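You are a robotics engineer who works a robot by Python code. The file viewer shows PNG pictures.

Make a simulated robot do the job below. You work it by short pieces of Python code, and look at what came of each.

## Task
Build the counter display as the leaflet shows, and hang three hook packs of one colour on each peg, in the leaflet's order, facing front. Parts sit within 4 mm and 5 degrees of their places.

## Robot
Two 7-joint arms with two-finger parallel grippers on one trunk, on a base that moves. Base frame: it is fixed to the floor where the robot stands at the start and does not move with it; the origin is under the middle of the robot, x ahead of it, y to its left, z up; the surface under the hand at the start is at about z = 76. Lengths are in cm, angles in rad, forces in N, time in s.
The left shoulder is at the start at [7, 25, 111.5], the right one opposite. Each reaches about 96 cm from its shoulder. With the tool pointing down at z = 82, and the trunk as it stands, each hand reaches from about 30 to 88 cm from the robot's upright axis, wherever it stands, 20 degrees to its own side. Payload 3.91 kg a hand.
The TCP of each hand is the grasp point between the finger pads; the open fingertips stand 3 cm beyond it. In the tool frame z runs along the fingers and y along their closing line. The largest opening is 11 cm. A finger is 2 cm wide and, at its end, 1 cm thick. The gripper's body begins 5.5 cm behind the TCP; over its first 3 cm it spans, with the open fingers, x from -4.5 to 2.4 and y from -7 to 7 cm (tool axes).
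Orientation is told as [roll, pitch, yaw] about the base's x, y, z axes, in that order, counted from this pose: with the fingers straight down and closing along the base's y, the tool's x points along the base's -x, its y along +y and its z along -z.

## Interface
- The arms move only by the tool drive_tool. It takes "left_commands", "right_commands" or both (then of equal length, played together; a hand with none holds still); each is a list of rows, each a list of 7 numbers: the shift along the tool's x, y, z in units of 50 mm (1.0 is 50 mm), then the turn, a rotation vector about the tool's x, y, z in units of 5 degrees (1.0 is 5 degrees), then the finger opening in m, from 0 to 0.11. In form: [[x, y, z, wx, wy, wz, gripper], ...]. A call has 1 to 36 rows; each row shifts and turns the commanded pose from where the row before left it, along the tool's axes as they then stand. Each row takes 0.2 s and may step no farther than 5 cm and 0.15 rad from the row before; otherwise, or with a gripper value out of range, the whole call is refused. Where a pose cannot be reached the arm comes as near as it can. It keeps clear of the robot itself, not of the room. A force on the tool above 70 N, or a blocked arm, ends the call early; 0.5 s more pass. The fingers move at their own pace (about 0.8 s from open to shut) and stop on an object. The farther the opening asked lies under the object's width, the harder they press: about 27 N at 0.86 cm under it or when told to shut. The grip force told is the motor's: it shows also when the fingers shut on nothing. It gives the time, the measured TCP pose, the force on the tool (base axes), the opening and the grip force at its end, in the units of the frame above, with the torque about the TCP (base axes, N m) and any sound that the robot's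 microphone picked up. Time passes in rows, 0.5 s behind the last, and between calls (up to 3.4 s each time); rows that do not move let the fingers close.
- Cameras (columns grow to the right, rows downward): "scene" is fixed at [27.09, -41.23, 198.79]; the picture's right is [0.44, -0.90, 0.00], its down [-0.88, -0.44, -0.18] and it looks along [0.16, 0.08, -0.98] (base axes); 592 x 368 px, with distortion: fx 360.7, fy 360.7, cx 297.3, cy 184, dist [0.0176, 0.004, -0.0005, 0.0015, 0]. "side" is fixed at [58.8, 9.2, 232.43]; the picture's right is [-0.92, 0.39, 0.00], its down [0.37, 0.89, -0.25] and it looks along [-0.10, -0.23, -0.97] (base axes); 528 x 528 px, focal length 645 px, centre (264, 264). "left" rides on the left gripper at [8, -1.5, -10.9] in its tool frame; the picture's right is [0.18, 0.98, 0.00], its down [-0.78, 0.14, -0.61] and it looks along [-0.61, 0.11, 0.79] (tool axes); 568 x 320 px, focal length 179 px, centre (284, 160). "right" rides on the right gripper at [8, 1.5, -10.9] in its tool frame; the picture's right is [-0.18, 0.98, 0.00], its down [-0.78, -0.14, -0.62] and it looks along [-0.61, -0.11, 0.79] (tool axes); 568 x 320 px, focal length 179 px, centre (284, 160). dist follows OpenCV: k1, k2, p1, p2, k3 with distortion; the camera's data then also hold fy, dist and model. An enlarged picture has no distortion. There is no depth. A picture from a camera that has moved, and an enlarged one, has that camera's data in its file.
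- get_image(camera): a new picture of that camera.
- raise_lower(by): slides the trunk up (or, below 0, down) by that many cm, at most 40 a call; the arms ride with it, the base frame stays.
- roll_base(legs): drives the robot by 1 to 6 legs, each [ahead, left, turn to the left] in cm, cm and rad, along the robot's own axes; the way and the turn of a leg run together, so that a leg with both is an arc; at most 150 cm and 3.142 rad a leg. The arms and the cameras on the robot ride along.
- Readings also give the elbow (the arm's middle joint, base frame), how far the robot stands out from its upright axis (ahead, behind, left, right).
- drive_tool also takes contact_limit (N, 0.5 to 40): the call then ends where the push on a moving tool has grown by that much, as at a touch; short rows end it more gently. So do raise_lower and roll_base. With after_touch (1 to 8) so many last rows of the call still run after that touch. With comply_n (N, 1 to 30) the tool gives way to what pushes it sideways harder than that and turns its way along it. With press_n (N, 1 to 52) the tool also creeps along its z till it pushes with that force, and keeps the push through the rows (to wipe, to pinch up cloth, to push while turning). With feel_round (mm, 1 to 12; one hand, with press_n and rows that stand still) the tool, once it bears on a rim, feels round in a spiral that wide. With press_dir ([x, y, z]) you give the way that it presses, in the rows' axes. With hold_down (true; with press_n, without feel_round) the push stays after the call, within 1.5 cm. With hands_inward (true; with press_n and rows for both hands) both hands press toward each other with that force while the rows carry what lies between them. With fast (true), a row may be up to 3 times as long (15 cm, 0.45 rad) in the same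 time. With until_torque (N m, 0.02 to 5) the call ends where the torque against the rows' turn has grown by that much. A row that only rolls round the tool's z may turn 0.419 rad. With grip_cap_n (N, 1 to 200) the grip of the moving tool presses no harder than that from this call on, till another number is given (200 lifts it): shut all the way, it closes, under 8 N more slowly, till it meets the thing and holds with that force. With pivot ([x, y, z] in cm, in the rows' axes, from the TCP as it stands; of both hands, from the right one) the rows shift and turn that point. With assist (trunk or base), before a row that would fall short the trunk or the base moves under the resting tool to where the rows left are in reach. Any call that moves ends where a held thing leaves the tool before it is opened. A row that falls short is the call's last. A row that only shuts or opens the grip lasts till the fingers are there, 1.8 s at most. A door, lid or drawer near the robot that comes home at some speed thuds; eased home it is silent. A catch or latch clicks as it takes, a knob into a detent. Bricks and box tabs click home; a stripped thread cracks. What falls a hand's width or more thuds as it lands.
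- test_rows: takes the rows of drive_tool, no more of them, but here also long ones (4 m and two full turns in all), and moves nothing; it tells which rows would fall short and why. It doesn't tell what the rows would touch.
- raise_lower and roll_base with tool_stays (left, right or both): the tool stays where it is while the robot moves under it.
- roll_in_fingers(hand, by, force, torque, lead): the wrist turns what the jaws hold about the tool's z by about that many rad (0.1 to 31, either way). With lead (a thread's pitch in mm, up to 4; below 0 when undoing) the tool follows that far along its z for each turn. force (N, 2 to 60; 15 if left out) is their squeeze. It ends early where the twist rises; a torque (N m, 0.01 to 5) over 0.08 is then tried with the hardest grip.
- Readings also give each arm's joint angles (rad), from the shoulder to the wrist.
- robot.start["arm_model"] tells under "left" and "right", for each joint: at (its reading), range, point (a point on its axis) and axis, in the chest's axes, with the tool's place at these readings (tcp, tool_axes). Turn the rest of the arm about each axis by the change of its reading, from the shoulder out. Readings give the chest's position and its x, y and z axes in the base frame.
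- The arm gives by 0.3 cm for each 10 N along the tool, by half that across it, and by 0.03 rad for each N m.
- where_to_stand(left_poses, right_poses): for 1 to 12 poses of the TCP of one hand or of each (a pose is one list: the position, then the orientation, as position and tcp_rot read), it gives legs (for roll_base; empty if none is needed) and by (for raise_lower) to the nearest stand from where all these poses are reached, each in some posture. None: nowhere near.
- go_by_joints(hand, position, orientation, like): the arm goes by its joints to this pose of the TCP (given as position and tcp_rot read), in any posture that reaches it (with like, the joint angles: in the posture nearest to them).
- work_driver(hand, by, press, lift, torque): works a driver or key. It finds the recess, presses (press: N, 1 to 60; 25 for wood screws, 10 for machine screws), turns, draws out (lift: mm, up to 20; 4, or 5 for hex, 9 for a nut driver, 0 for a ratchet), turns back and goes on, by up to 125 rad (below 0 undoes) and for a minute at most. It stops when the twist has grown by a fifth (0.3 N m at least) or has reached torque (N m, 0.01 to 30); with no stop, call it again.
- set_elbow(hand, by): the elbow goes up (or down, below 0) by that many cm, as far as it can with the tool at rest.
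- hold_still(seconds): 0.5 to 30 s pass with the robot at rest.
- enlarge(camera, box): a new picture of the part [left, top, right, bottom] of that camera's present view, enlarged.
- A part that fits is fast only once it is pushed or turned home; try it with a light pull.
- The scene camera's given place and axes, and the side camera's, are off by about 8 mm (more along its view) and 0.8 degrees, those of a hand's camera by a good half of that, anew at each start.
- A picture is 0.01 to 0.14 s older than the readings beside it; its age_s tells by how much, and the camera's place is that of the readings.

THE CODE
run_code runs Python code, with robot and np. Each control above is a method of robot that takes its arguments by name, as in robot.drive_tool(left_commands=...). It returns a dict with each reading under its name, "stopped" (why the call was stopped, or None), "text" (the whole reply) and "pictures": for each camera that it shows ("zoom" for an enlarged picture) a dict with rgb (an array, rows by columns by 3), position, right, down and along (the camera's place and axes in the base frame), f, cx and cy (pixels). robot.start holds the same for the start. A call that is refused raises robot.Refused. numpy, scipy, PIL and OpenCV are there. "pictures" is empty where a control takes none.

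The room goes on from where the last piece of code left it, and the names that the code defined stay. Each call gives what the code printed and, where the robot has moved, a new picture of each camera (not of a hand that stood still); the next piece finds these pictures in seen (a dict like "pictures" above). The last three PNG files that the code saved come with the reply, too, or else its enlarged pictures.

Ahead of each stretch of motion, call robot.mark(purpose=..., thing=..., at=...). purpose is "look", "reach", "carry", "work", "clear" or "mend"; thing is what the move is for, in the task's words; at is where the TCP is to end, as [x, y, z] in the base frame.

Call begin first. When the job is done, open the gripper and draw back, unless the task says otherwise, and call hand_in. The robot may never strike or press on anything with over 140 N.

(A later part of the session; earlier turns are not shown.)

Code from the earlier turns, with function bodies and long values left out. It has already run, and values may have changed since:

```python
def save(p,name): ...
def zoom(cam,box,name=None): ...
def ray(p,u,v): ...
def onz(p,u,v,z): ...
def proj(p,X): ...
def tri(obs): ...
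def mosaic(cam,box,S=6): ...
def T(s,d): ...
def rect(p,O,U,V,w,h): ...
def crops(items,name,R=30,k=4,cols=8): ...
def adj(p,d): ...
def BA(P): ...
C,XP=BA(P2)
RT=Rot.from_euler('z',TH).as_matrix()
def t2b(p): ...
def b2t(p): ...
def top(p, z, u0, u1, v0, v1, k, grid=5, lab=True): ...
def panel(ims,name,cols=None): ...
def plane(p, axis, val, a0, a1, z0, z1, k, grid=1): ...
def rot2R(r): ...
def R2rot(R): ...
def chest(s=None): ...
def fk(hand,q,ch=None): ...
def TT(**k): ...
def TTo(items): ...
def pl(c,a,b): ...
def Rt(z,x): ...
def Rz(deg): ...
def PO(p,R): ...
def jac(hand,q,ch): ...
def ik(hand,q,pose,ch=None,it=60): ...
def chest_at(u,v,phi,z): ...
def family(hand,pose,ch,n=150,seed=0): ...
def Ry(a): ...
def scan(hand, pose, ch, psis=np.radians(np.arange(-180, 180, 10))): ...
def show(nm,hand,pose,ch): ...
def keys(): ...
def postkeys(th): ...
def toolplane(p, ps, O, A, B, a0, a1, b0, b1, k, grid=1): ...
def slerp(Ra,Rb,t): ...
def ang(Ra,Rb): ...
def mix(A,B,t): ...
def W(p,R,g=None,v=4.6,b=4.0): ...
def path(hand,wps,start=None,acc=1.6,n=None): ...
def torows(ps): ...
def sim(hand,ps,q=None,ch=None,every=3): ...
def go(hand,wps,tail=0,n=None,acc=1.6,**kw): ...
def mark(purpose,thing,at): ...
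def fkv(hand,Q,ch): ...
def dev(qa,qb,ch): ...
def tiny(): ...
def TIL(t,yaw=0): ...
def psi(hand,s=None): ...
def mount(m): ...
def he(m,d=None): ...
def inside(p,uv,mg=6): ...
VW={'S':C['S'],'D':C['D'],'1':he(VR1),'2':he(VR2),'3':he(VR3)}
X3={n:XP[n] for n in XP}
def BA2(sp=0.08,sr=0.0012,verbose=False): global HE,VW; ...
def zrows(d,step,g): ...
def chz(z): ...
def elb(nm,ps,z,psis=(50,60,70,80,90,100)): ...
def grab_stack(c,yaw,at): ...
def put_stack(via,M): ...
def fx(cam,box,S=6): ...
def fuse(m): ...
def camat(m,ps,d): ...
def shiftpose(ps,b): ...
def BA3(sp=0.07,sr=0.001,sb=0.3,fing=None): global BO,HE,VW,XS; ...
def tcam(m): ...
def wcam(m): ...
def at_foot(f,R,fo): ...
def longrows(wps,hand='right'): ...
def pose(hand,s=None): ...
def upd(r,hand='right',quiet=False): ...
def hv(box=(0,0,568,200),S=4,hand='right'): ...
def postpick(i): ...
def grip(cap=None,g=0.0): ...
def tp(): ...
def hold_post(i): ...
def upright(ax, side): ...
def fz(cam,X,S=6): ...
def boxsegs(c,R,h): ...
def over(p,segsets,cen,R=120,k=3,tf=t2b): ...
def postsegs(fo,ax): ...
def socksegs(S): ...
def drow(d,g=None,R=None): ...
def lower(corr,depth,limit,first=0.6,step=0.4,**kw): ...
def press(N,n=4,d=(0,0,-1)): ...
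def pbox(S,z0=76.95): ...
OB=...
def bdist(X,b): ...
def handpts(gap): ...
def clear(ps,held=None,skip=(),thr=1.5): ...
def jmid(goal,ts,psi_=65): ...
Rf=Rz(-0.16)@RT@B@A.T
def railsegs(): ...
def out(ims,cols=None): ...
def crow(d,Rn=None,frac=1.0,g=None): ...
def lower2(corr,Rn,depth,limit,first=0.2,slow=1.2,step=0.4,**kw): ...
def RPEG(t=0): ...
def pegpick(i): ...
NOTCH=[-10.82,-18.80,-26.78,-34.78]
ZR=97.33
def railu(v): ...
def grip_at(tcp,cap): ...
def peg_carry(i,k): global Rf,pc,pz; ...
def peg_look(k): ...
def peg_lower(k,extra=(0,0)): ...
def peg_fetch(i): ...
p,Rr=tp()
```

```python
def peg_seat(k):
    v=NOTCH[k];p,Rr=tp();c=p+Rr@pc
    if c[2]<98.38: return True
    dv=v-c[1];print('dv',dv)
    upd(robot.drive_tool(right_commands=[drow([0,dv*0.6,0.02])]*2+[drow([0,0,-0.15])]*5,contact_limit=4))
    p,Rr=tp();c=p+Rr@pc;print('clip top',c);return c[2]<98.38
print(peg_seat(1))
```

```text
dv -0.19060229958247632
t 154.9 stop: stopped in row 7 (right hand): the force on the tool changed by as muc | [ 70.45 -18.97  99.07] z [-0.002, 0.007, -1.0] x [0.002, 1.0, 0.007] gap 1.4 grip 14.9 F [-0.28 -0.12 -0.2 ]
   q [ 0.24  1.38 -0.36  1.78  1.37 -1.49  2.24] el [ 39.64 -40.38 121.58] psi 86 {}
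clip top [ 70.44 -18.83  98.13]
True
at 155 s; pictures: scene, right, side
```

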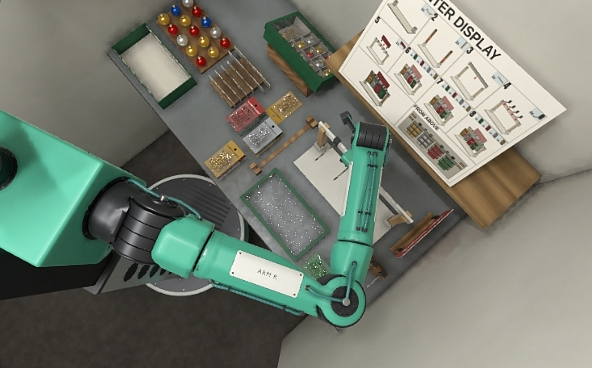

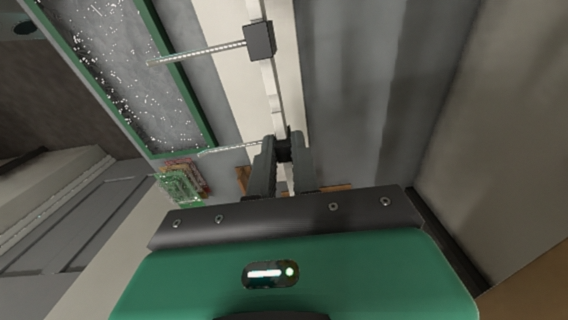

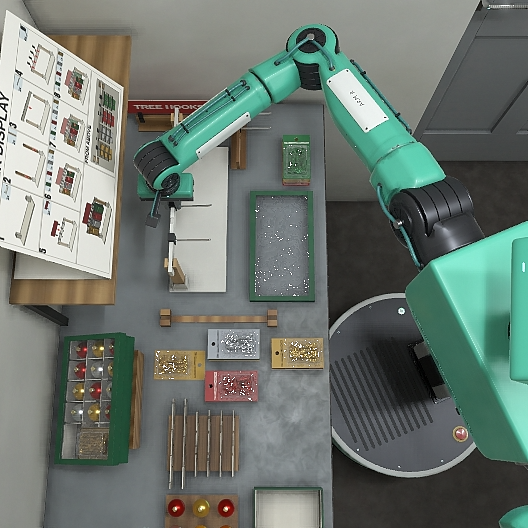

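```python
PU=56.57
if peg_fetch(2):
    if peg_carry(2,2): peg_look(2)
```

```text
t 155.5 stop:  | [ 70.44 -19.05  99.1 ] z [-0.003, 0.007, -1.0] x [0.001, 1.0, 0.007] gap 2.84 grip 0.1 F [0.13 0.84 0.64]
   q [ 0.24  1.38 -0.36  1.78  1.37 -1.49  2.24] el [ 39.64 -40.38 121.58] psi 86 {}
near: {('hand', 'rail'): (1.0, 0), ('hand', 'peg1'): (0.5, 0), ('hand', 'hdr'): (1.5, 13)} of 14
t 158.5 stop:  | [ 56.61 -46.43  83.35] z [-0.002, -0.005, -1.0] x [0.001, 1.0, -0.005] gap 2.92 grip 0.0 F [-0.1 -0.8  0.2]
   q [ 0.27  1.74 -1.33  1.48  2.01 -0.56  1.49] el [ 35.72 -42.29 133.54] psi 147 {}
   rows 14 err [ 0.04 -0.16  0.1 ] 0.005
t 159.5 stop:  | [ 56.54 -46.21  83.37] z [-0.0, 0.002, -1.0] x [0.003, 1.0, 0.002] gap 1.41 grip 13.9 F [ 0.53  0.55 -0.1 ]
   q [ 0.28  1.74 -1.34  1.48  2.02 -0.56  1.49] el [ 35.72 -42.29 133.54] psi 147 {}
near: {('hand', 'hdr'): (1.4, 0), ('held', 'rail'): (0.6, 12)} of 13
t 162.7 stop:  | [ 70.46 -26.48 102.71] z [0.003, -0.005, -1.0] x [0.002, 1.0, -0.005] gap 1.4 grip 13.3 F [ 0.24 -0.2  -0.3 ]
   q [ 0.12  1.66 -0.41  1.72  1.62 -1.27  2.08] el [ 37.97 -41.83 132.74] psi 106 {}
   rows 14 err [ 0.04  0.24 -0.04] 0.007
clip top [ 70.47 -26.54 101.54] off [0.04 0.24]
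at 163 s; pictures: scene, right, side, v006.png
```

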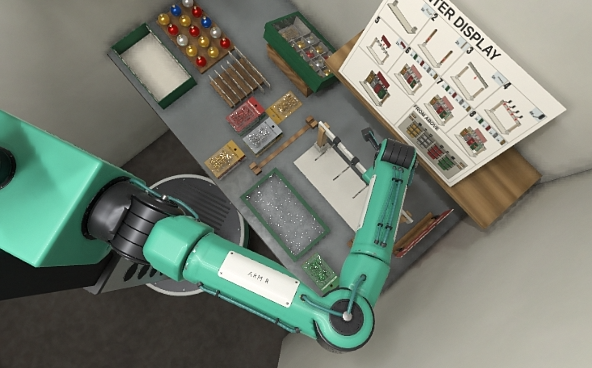

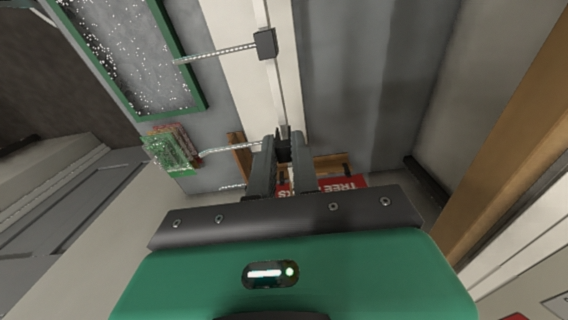

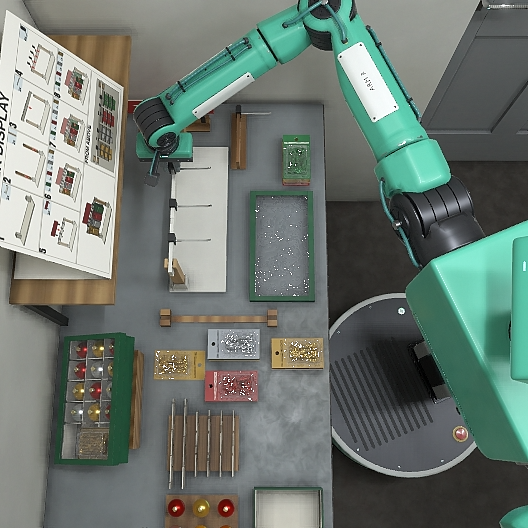

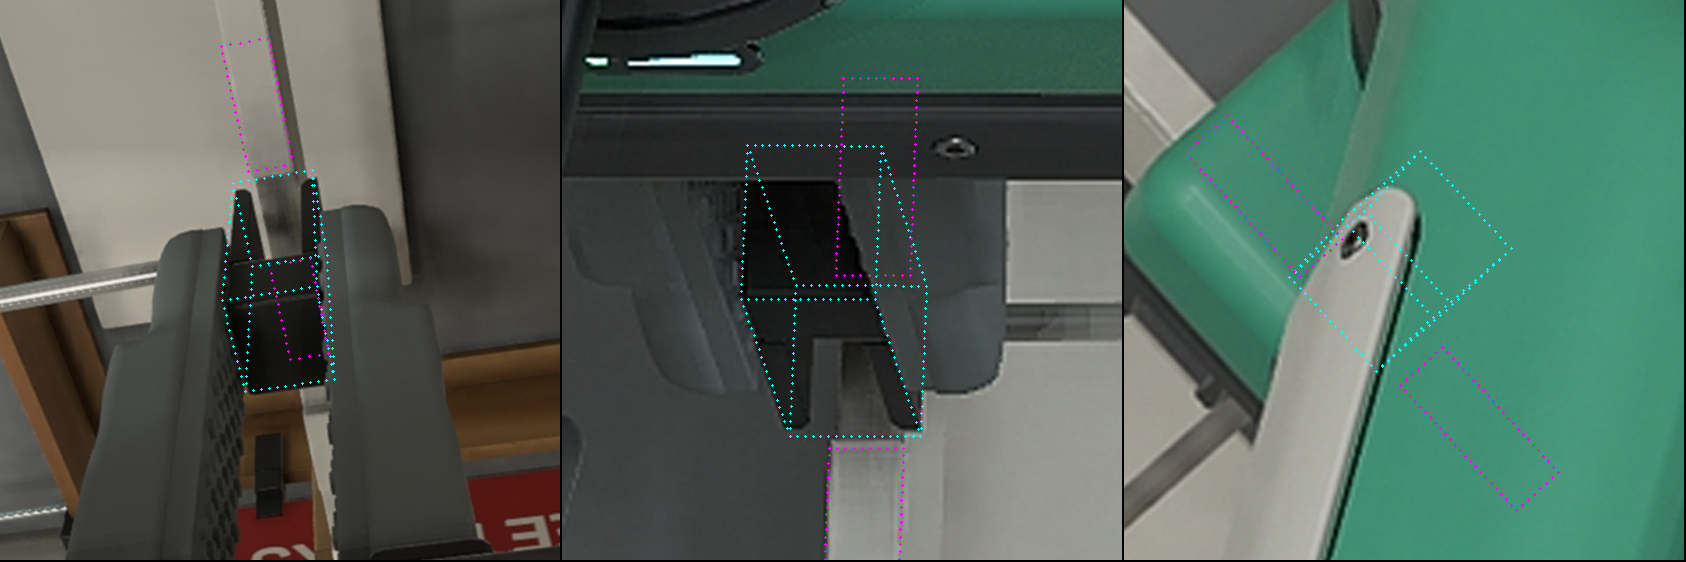

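```python
r=peg_lower(2,(0,-0.02))
if peg_seat(2):
    if peg_fetch(3):
        if peg_carry(3,3): peg_look(3)
```

```text
t 166.0 stop: stopped in row 13 (right hand): the force on the tool changed by as mu | [ 70.15 -26.7   99.37] z [-0.0, 0.003, -1.0] x [0.001, 1.0, 0.003] gap 1.4 grip 13.3 F [ 0.49 -0.66  2.5 ]
   q [ 0.1   1.62 -0.43  1.7   1.58 -1.23  2.08] el [ 38.34 -41.75 130.62] psi 105 {}
clip top [ 70.15 -26.75  98.2 ]
t 166.6 stop:  | [ 70.14 -26.71  99.33] z [-0.002, 0.003, -1.0] x [0.002, 1.0, 0.003] gap 2.81 grip 0.1 F [ 0.04 -0.11  0.5 ]
   q [ 0.1   1.62 -0.43  1.69  1.58 -1.23  2.08] el [ 38.39 -41.79 130.53] psi 105 {}
near: {('hand', 'rail'): (0.7, 0), ('hand', 'peg2'): (0.6, 0), ('hand', 'hdr'): (0.4, 12)} of 13
t 169.4 stop:  | [ 56.72 -50.01  83.19] z [-0.0, -0.208, -0.978] x [0.003, 0.978, -0.208] gap 2.91 grip 0.1 F [ 0.76 -0.01  0.  ]
   q [ 0.1   1.71 -1.2   1.46  1.65 -0.55  1.82] el [ 37.06 -42.17 133.2 ] psi 149 {}
   rows 13 err [ 0.15 -0.17 -0.24] 0.003
t 170.5 stop:  | [ 56.63 -49.69  83.48] z [0.001, -0.21, -0.978] x [0.002, 0.978, -0.21] gap 1.41 grip 14.3 F [-2.82  1.32  0.7 ]
   q [ 0.1   1.72 -1.2   1.47  1.63 -0.55  1.85] el [ 36.85 -42.31 133.77] psi 149 {}
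near: {('hand', 'hdr'): (0.2, 0), ('held', 'rail'): (0.6, 11)} of 12
t 173.3 stop:  | [ 70.28 -33.94 102.96] z [0.002, -0.211, -0.977] x [0.004, 0.977, -0.211] gap 1.4 grip 13.8 F [ 0.75 -0.16 -0.56]
   q [-0.04  1.81 -0.42  1.67  1.57 -1.19  2.05] el [ 38.25 -40.85 138.  ] psi 118 {}
   rows 13 err [-0.13  0.06  0.1 ] 0.003
clip top [ 70.28 -34.72 101.68] off [-0.13  0.06]
at 173 s; pictures: scene, right, side, v007.png
```

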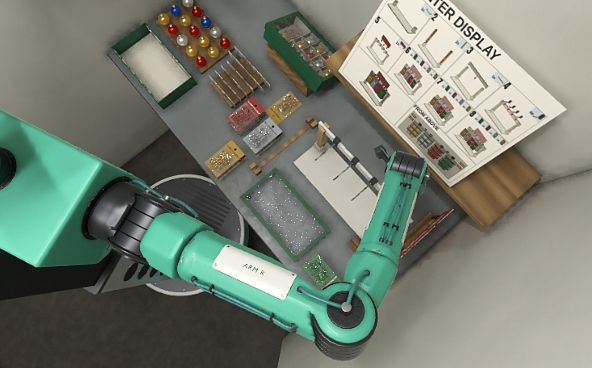

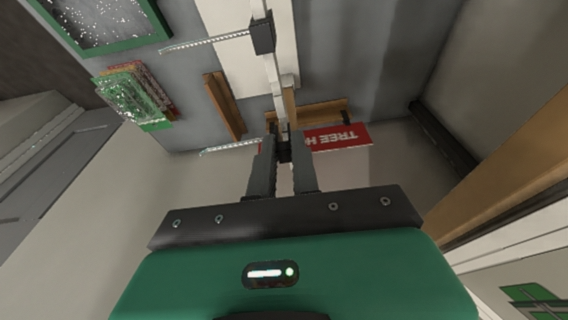

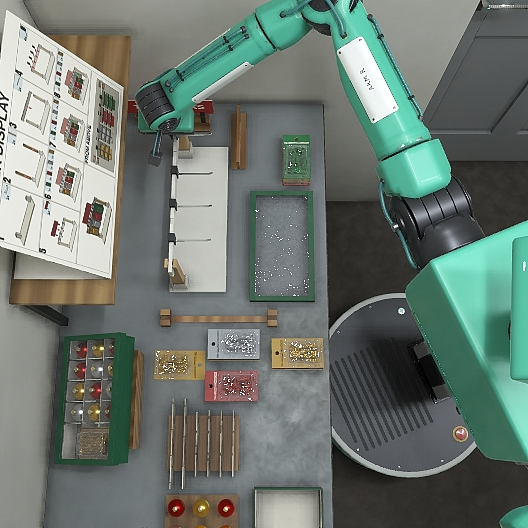

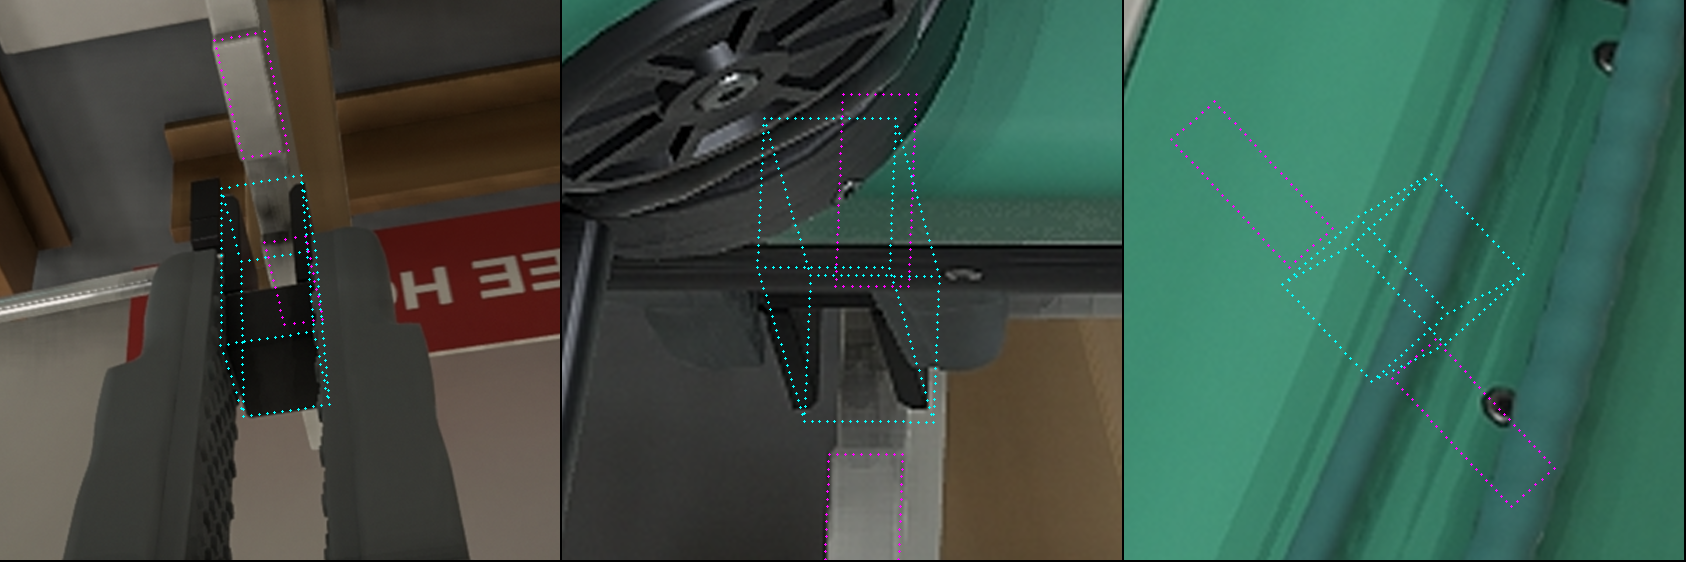

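```python
r=peg_lower(3,(-0.03,0.06))
print(peg_seat(3))
print(b2t(X3['hT']),b2t(X3['hB']),b2t(X3['hN']))
out([plane(VW['2'],'v',-48.93,61,87,75.5,90.5,40,1),plane(C['D'],'v',-48.93,61,87,75.5,90.5,40,1),plane(VW['3'],'v',-48.35,76,87,75.5,84.5,60,1)],2)
```

```text
t 175.7 stop: stopped in row 9 (right hand): the force on the tool changed by as muc | [ 70.59 -34.05 101.76] z [0.002, -0.21, -0.978] x [-0.005, 0.978, -0.21] gap 1.4 grip 14.0 F [-0.32  0.52  1.1 ]
   q [-0.06  1.77 -0.39  1.65  1.54 -1.2   2.05] el [ 38.37 -41.15 136.63] psi 117 {}
clip top [ 70.6  -34.82 100.48]
dv 0.04064710803160665
t 177.2 stop: stopped in row 5 (right hand): the force on the tool changed by as muc | [ 70.58 -34.06 101.76] z [0.001, -0.209, -0.978] x [-0.005, 0.978, -0.209] gap 1.4 grip 14.0 F [-0.45  1.33  1.  ]
   q [-0.06  1.77 -0.39  1.65  1.54 -1.2   2.05] el [ 38.37 -41.15 136.63] psi 117 {}
clip top [ 70.59 -34.84 100.47]
False
[ 84.85 -48.93  89.12] [ 84.89 -48.95  82.54] [ 62.87 -48.87  89.18]
at 177 s; pictures: scene, right, side
```

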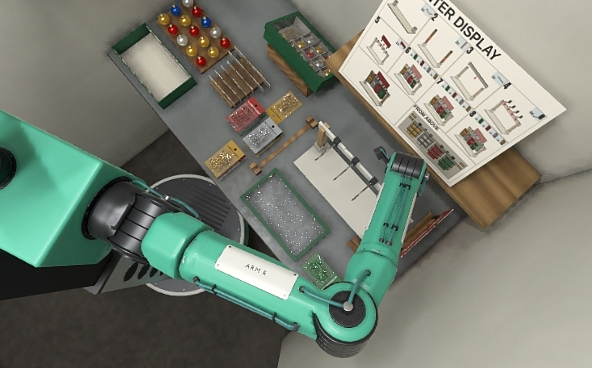

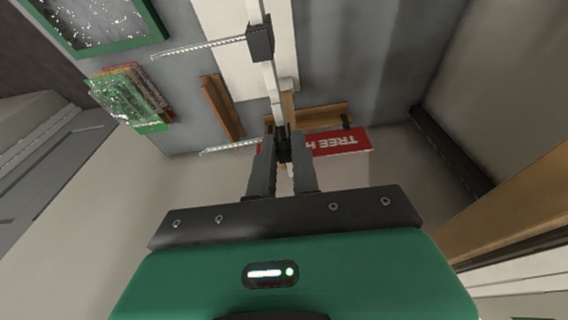

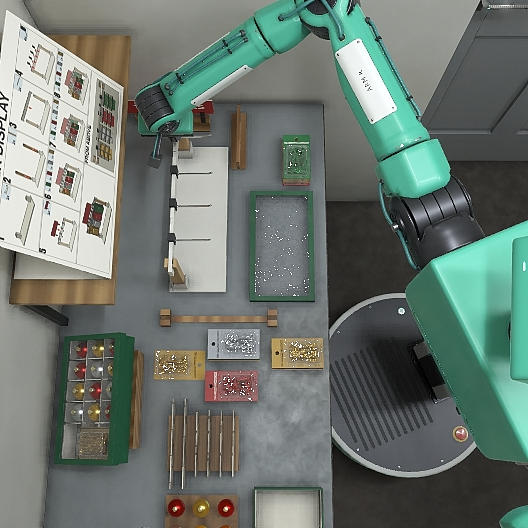

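```python
peg_look(3)
```

```text
clip top [ 70.59 -34.84 100.47] off [ 0.18 -0.06]
at 177 s; pictures: v009.png
```

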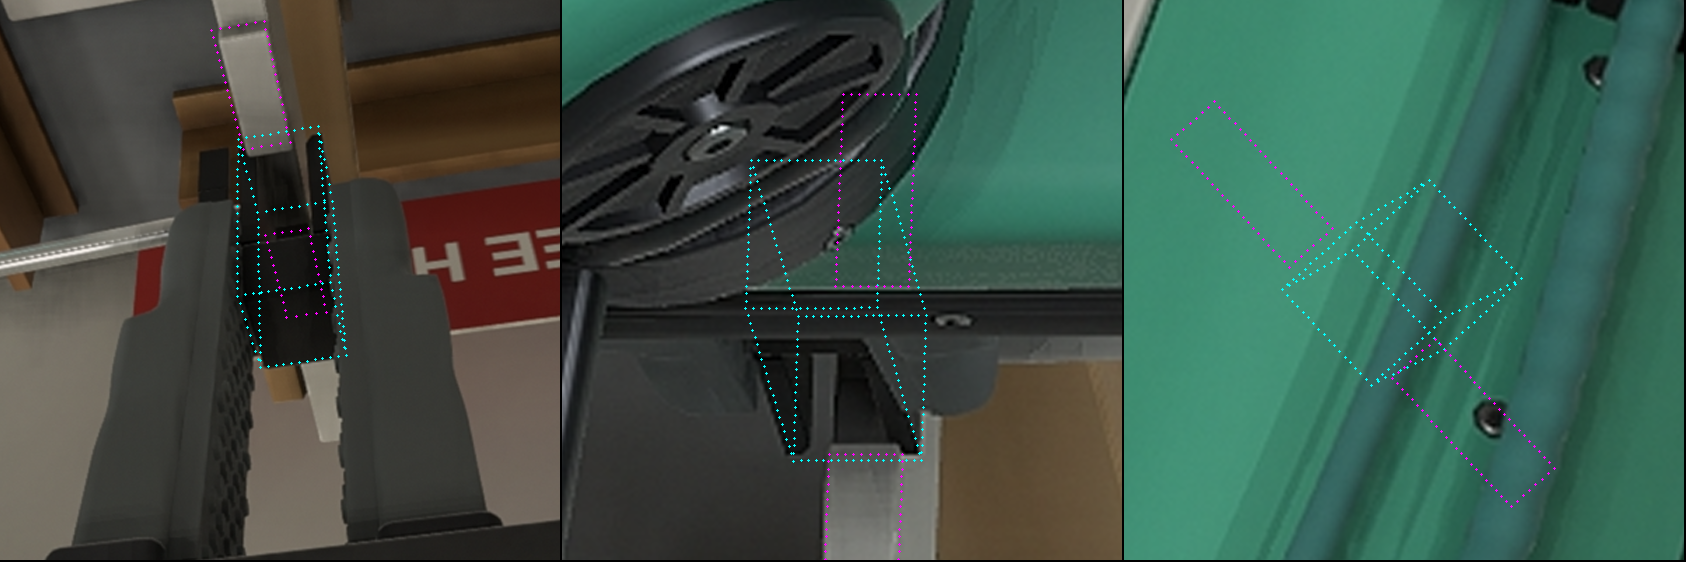

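```python
mark('mend','last peg onto the rail',tp()[0]+[-0.2,0,-2.3])
rows=[drow([-0.1,0.01,0.06])]*2+[drow([0,0,-0.2])]*4+[drow([0,0,-0.4])]*5
upd(robot.drive_tool(right_commands=rows,contact_limit=4))
p,Rr=tp();print(p+Rr@pc)
```

```text
t 180.1 stop: stopped in row 11 (right hand): the force on the tool changed by as mu | [ 70.31 -34.01  99.37] z [0.002, -0.21, -0.978] x [-0.005, 0.978, -0.21] gap 1.4 grip 13.7 F [ 0.14 -0.59  0.  ]
   q [-0.08  1.73 -0.39  1.65  1.5  -1.18  2.06] el [ 38.31 -41.15 134.87] psi 116 {}
[ 70.32 -34.79  98.09]
at 180 s; pictures: scene, right, side
```

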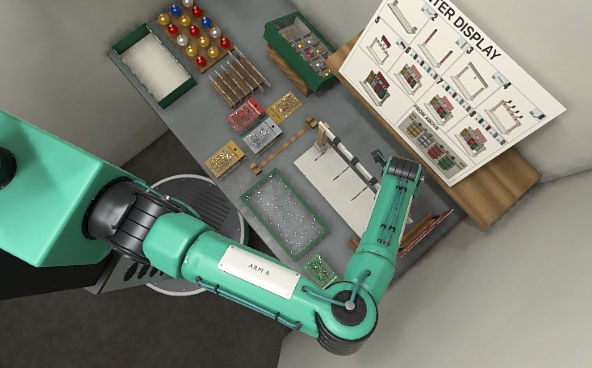

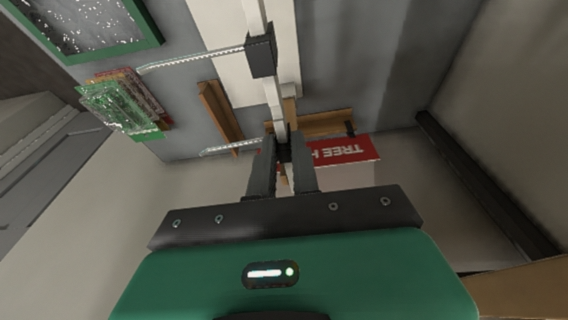

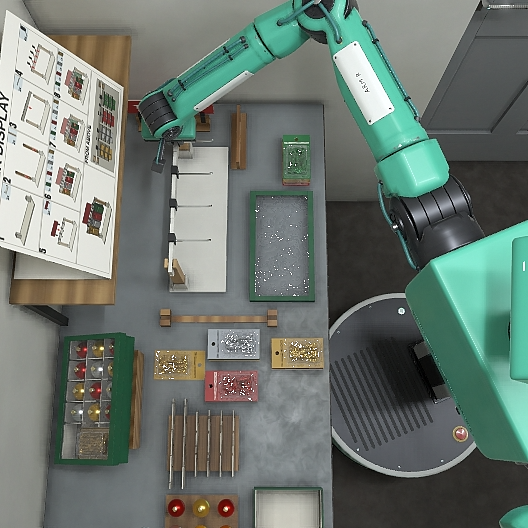

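View /workdir/runs/start0/v008.png

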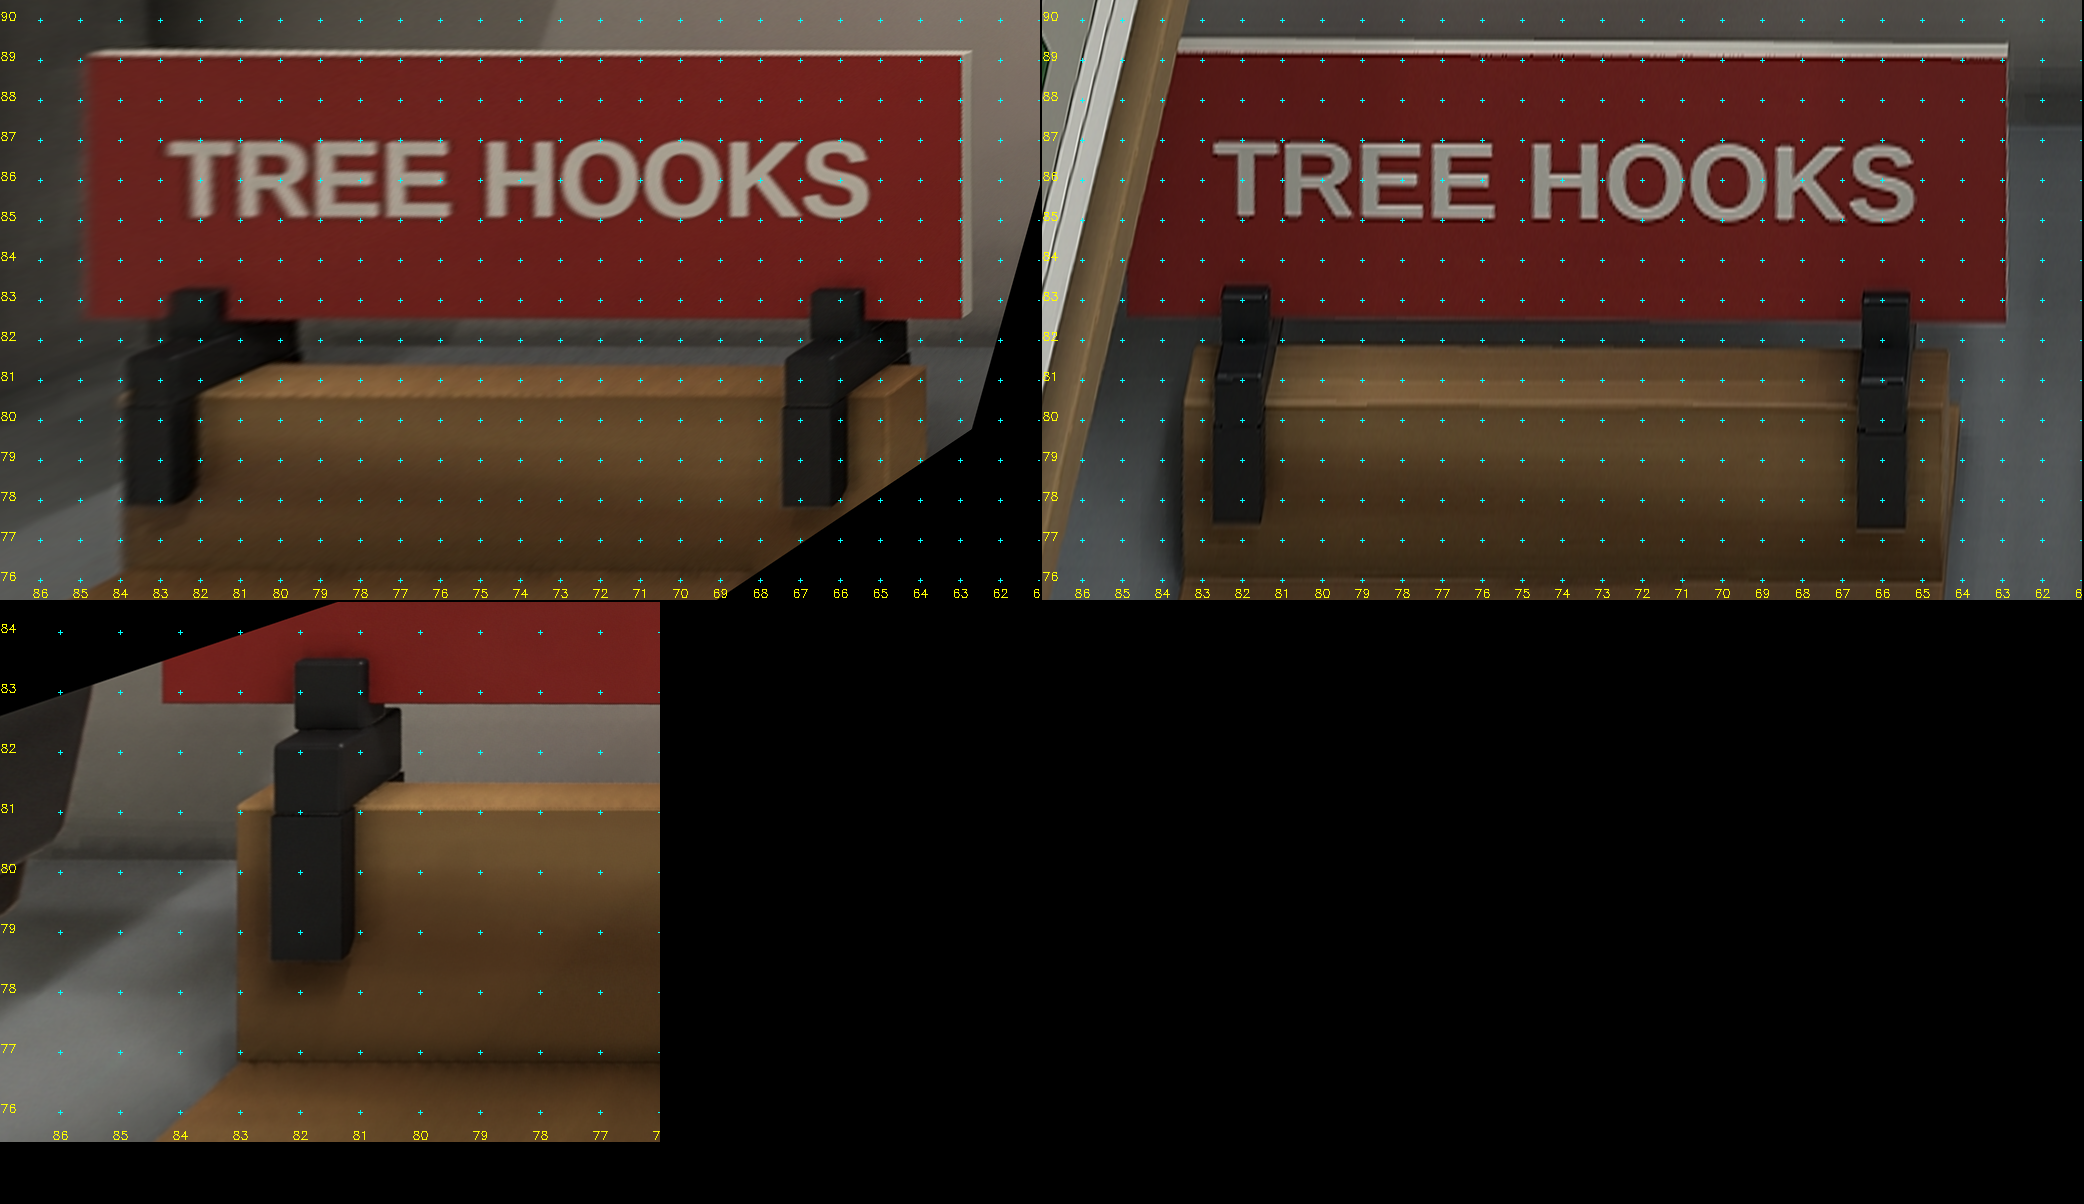

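```python
def handpts(gap):
    g=gap/2;P_=[[x,sg*y,z] for sg in(-1,1) for x in(-1,1) for z,y in((3,g),(3,g+.9),(0.4,g+.9),(0.3,g+1.35),(-2,g+1.35),(-4.5,g+1.7))]
    P_+=[[x,y,z] for x in(-4.5,-2,0,2.4) for y in np.linspace(-5.5,5.5,8) for z in(-5.5,-7,-8.5,-10,-11.5)]
    P_+=[[x,y,z] for x in(4,7,10.7) for y in(-0.5,3.7) for z in(-9.5,-13.5)]
    P_+=[[4.6*np.cos(a),4.6*np.sin(a),z] for a in np.arange(12)*np.pi/6 for z in(-14,-17,-19,-21,-23)]
    return np.array(P_,float)
OB['peg3']=(61.8,71.2,NOTCH[3]-.3,NOTCH[3]+.3,95,96.2);OB['clips']=(69.7,71.2,-35.7,-9.9,94.4,98.3);OB['pegs']=(54.3,58.2,-52,-36,75,81.05)
p,Rr=tp();R=pose('right')[1]
mark('clear','last peg',p-4.5*Rr[:,2]);grip(g=0.028)
Rh=TIL(8,0);HC=np.array([73.88,-49.04,89.1]);tcp=HC+[0,0,-3.3]-3*(RT.T@Rh)[:,2]
mark('reach','header sign',tcp)
wps=[W(p-5*Rr[:,2],R,b=1.5),W([68,-40,105.5],TIL(8,-25),0.024,b=3),W([71.5,-48.6,101],Rh,0.022,b=3),W(tcp+[-0.4,0,5],Rh,v=3,b=2),W(tcp,Rh,v=2)]
clear(path('right',wps),skip=('hdr',),thr=2);print(robot.test_rows(right_commands=torows(path('right',wps)))['text'])
```

```text
t 180.7 stop:  | [ 70.2  -33.98  99.33] z [0.001, -0.21, -0.978] x [-0.005, 0.978, -0.21] gap 2.8 grip 0.0 F [-0.33  0.2  -0.32]
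   q [-0.08  1.73 -0.39  1.64  1.5  -1.19  2.06] el [ 38.6  -41.08 134.86] psi 116 {}
near: {('hand', 'rail'): (0.7, 0), ('hand', 'peg3'): (0.7, 0), ('hand', 'clips'): (0.4, 0), ('hand', 'wall'): (1.2, 19)} of 20
every row is in reach
at 181 s; pictures: scene, right, side
```

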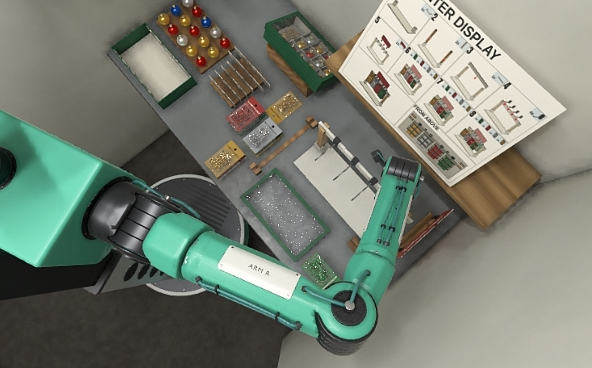

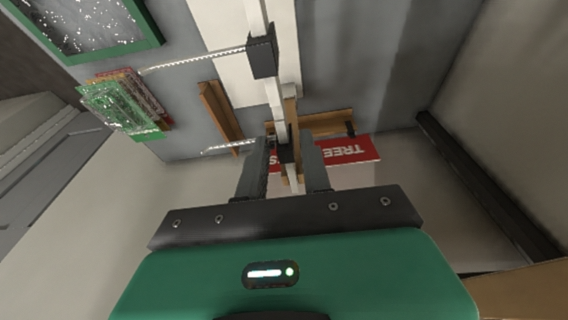

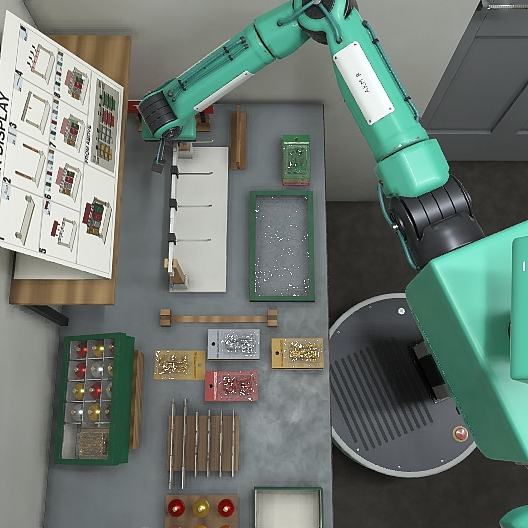

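```python
wps=[W(p-5*Rr[:,2],R,b=1.5),W([68,-40,105.5],TIL(8,-25),0.024,b=3),W([71.3,-48.4,101.5],Rh,0.022,v=3.5,b=3),W(tcp+[-0.6,0.15,6],Rh,v=2.5)]
go('right',wps,tail=1)
w=wcam(hv((170,20,398,200),S=3))
out([top(w,89.1,62,80,-52,-40,30,1),over(fz('scene',[71,-48,108],3),[],[71,-48,108],R=150,k=1.8)])
```

```text
t 184.9 stop:  | [ 72.84 -49.06  94.87] z [0.139, 0.005, -0.99] x [-0.99, 0.001, -0.139] gap 2.33 grip 0.0 F [-0.5 -0.1  0.1]
   q [ 0.38  1.63 -0.95  1.15  1.92 -0.94 -0.17] el [ 37.21 -42.03 130.77] psi 119 {}
   rows 19 err [-0.02 -0.17  0.1 ] 0.005
at 185 s; pictures: scene, right, side, v010.png
```

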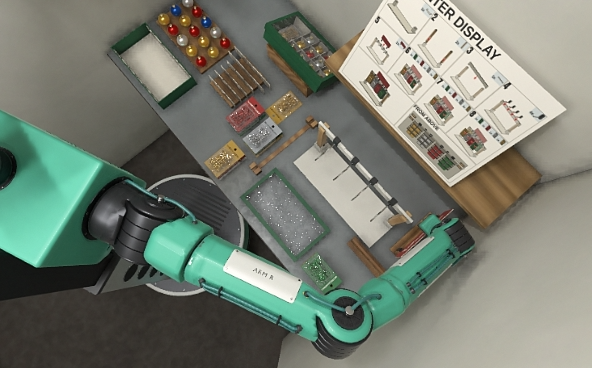

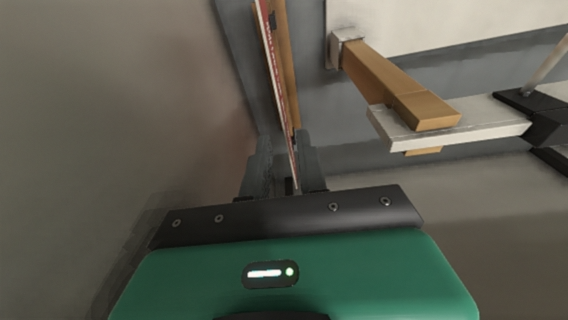

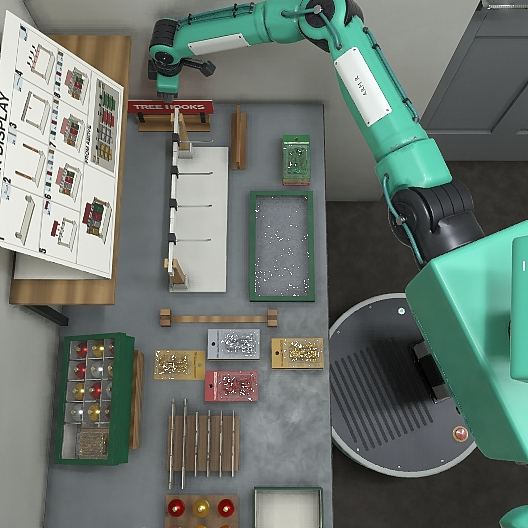

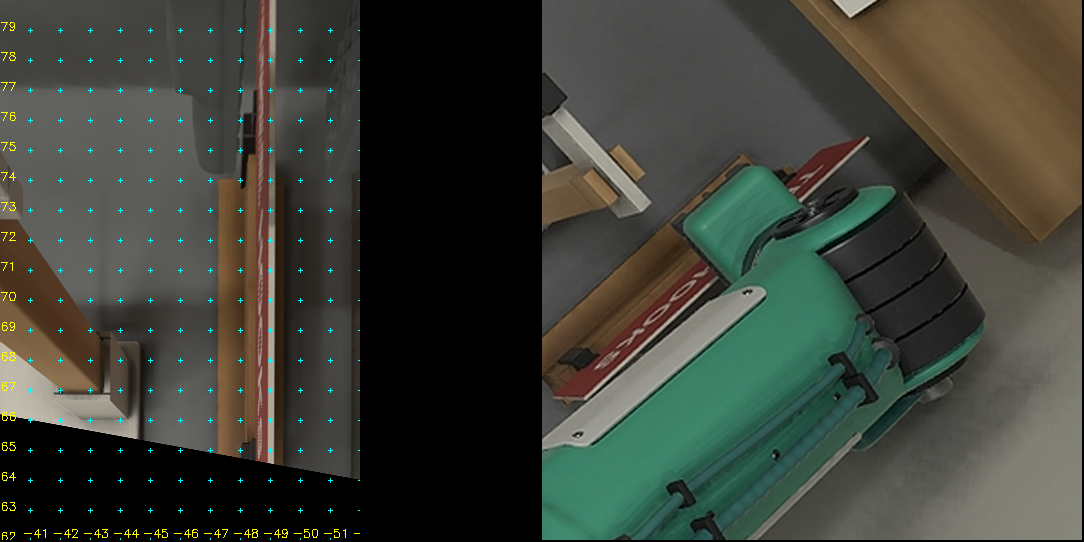

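```python
r=go('right',[W(tcp,Rh,v=1.2)],contact_limit=8)
if r and not r['stopped']:
    grip_at(tcp,25)
    p,Rr=tp();R=pose('right')[1]
    hc=Rr.T@(HC-p);hc[1]=0;ha=Rr.T@np.array([1,0,0.]);ha[1]=0;ha/=np.linalg.norm(ha);print(hc,ha)
    hz=np.cross(ha,[0,1,0]);hz*=np.sign((Rr@hz)[2])
    A=np.column_stack([ha,hz,np.cross(ha,hz)]);B=np.column_stack([[0,1,0],[0,0,1],[1,0,0]]);Rf=Rz(-0.1)@RT@B@A.T;print(RT.T@Rf)
    HV=-22.88
    tgt=np.array([railu(HV),HV,ZR+10.55+0.7])-(RT.T@Rf)@hc
    held=np.array([hc+ha*t-hz*h for t in np.linspace(-11,11,23) for h in(0,3.3,6.6)]+[hc+ha*t-hz*h+[0,y,0] for t in(-8.6,-7.4,7.4,8.6) for h in(8,10.55) for y in(-.7,.7)])
    wps=[W(p+[-0.5,0.1,6.5],R,v=2,b=1.5),W([62,-48.4,100],R,v=3.5,b=3),W([57,-42,107],slerp(R,Rf,0.12),b=4),W([58,-29,110.5],slerp(R,Rf,0.85),b=5),W(tgt+[-1.5,0,2.3],Rf,b=2),W(tgt,Rf,v=1.5)]
    del OB['hdr'];ps=path('right',wps,acc=1.2);clear(ps,held,thr=2);print(robot.test_rows(right_commands=torows(ps)[:36])['text'])
```

```text
t 187.8 stop:  | [ 73.37 -49.13  88.76] z [0.139, 0.005, -0.99] x [-0.99, 0.003, -0.139] gap 2.33 grip 0.1 F [0.02 0.22 0.1 ]
   q [ 0.36  1.51 -0.95  1.03  1.88 -0.9  -0.2 ] el [ 39.04 -41.42 125.98] psi 119 {}
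   rows 6 err [-0.1  -0.09 -0.01] 0.006
t 188.5 stop:  | [ 73.55 -49.05  88.83] z [0.131, -0.002, -0.991] x [-0.991, 0.003, -0.131] gap 0.14 grip 27.0 F [-0.02 -0.98 -0.3 ]
   q [ 0.38  1.5  -0.95  1.03  1.86 -0.92 -0.19] el [ 38.6  -41.46 125.62] psi 116 {}
[-0.36  0.   -0.22] [-0.99  0.    0.13]
[[-0.   -1.    0.  ]
 [-0.99  0.    0.13]
 [-0.13  0.   -0.99]]
near: {('hand', 'wall'): (1.1, 0), ('hand', 'rail'): (1.0, 2), ('held', 'rail'): (0.8, 22), ('held', 'peg3'): (1.4, 11), ('held', 'clips'): (0.0, 22)} of 23
every row is in reach
at 189 s; pictures: scene, right, side
```

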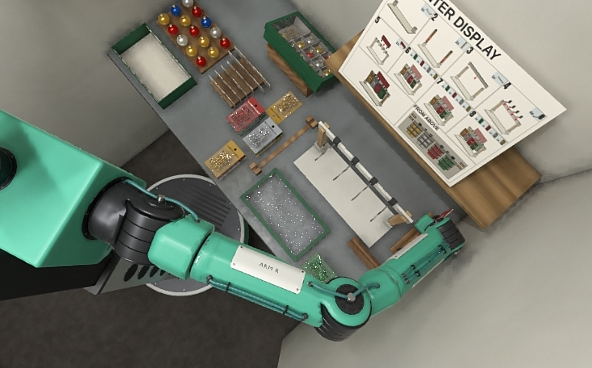

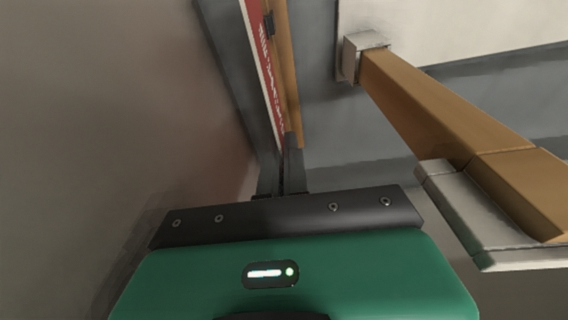

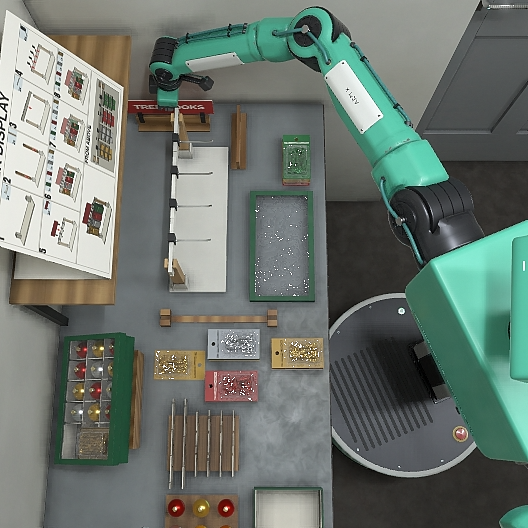

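```python
Dr=fx('side',(150,105,238,300));Sr=fx('scene',(300,110,420,235))
out([top(p_,97.33,69,72,-43.5,-2,40,1) for p_ in(Dr,Sr)]+[top(p_,95.9,60.5,66,-43.5,-2,40,1) for p_ in(Dr,Sr)],1)
```

```text
at 189 s; pictures: v011.png
```

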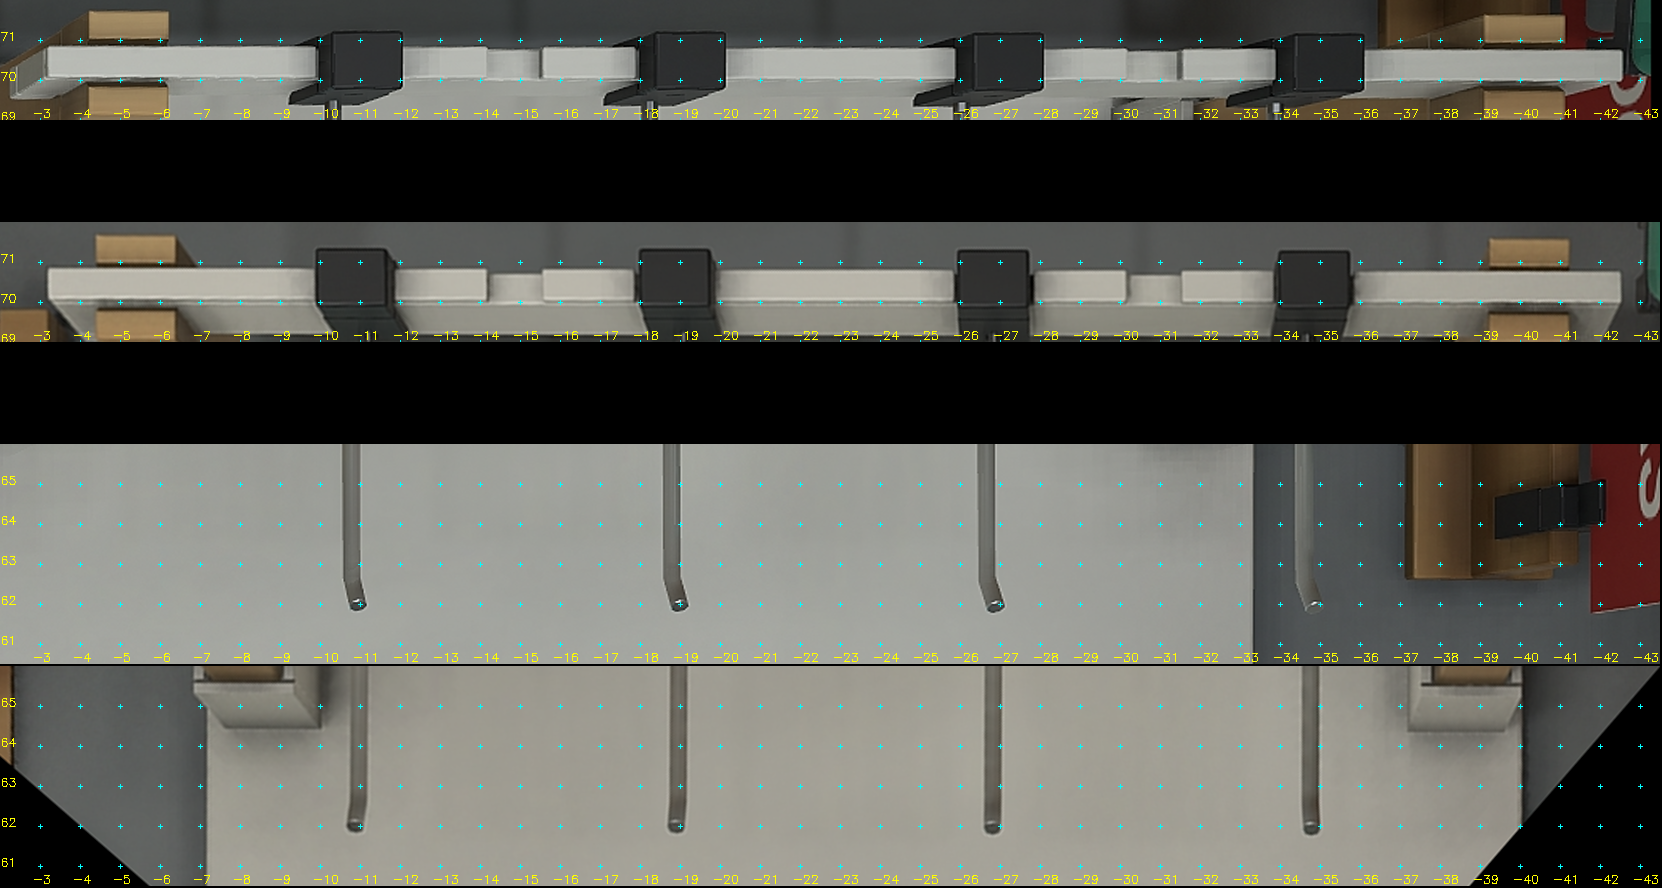

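```python
HV=-22.86;tgt=np.array([railu(HV),HV,ZR+10.55+0.7])-(RT.T@Rf)@hc
wps=[W(p+[-0.5,0.1,6.5],R,v=2,b=1.5),W([62,-48.5,101],R,v=3.5,b=3),W([57,-43,109.5],slerp(R,Rf,0.12),b=4),W([58,-29,111],slerp(R,Rf,0.85),b=5),W(tgt+[-1.5,0,2.3],Rf,b=2),W(tgt,Rf,v=1.5)]
clear(path('right',wps,acc=1.2),held,thr=2,skip=('clips',))
mark('carry','header sign',tgt-[0,0,3.5])
go('right',wps,tail=2,acc=1.2)
def hdr_look():
    p,Rr=tp();c=p+Rr@hc;a=Rr@ha;z=Rr@hz;y=Rr[:,1];M=np.column_stack([a,y,z])
    feet=[c+a*t-z*10.55 for t in(7.99,-7.99)];print('top',c,'feet',feet)
    sg=boxsegs(c-3.3*z,M,np.array([11,.11,3.3]))+sum([boxsegs(f+1.8*z,M,np.array([.585,.7,1.8])) for f in feet],[])
    rs=sum([boxsegs([railu(v),v,ZR],np.eye(3),np.array([.4,.7,0])) for v in(HV+7.99,HV-7.99)],[])
    ss=[(sg,(0,255,255)),(rs,(255,0,255))];w=wcam(hv((213,0,355,190),S=4));ims=[]
    for v in(HV+7.99,HV-7.99):
        cen=[railu(v),v,98.5];ims+=[over(w,ss,cen,R=80,k=3),over(fz('side',cen),ss,cen,R=70,k=3.4),over(fz('scene',cen),ss,cen,R=70,k=3.4)]
    out(ims,3);return feet
feet=hdr_look()
```

```text
near: {('hand', 'wall'): (1.1, 0), ('hand', 'rail'): (1.0, 2), ('held', 'rail'): (0.8, 23)} of 24
t 193.7 stop:  | [ 70.11 -22.99 108.31] z [0.009, 0.136, -0.991] x [-0.0, -0.991, -0.136] gap 0.13 grip 27.0 F [-0.09  0.06 -0.39]
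   q [ 0.43  1.67 -0.57  1.76  1.75 -1.34 -1.06] el [ 36.94 -42.23 133.07] psi 100 {}
   rows 25 err [-0.33  0.19 -0.  ] 0.010
top [ 70.11 -22.67 108.58] feet [array([ 70.21, -14.63,  98.06]), array([ 70.19, -30.61,  97.99])]
at 194 s; pictures: scene, right, side, v012.png
```

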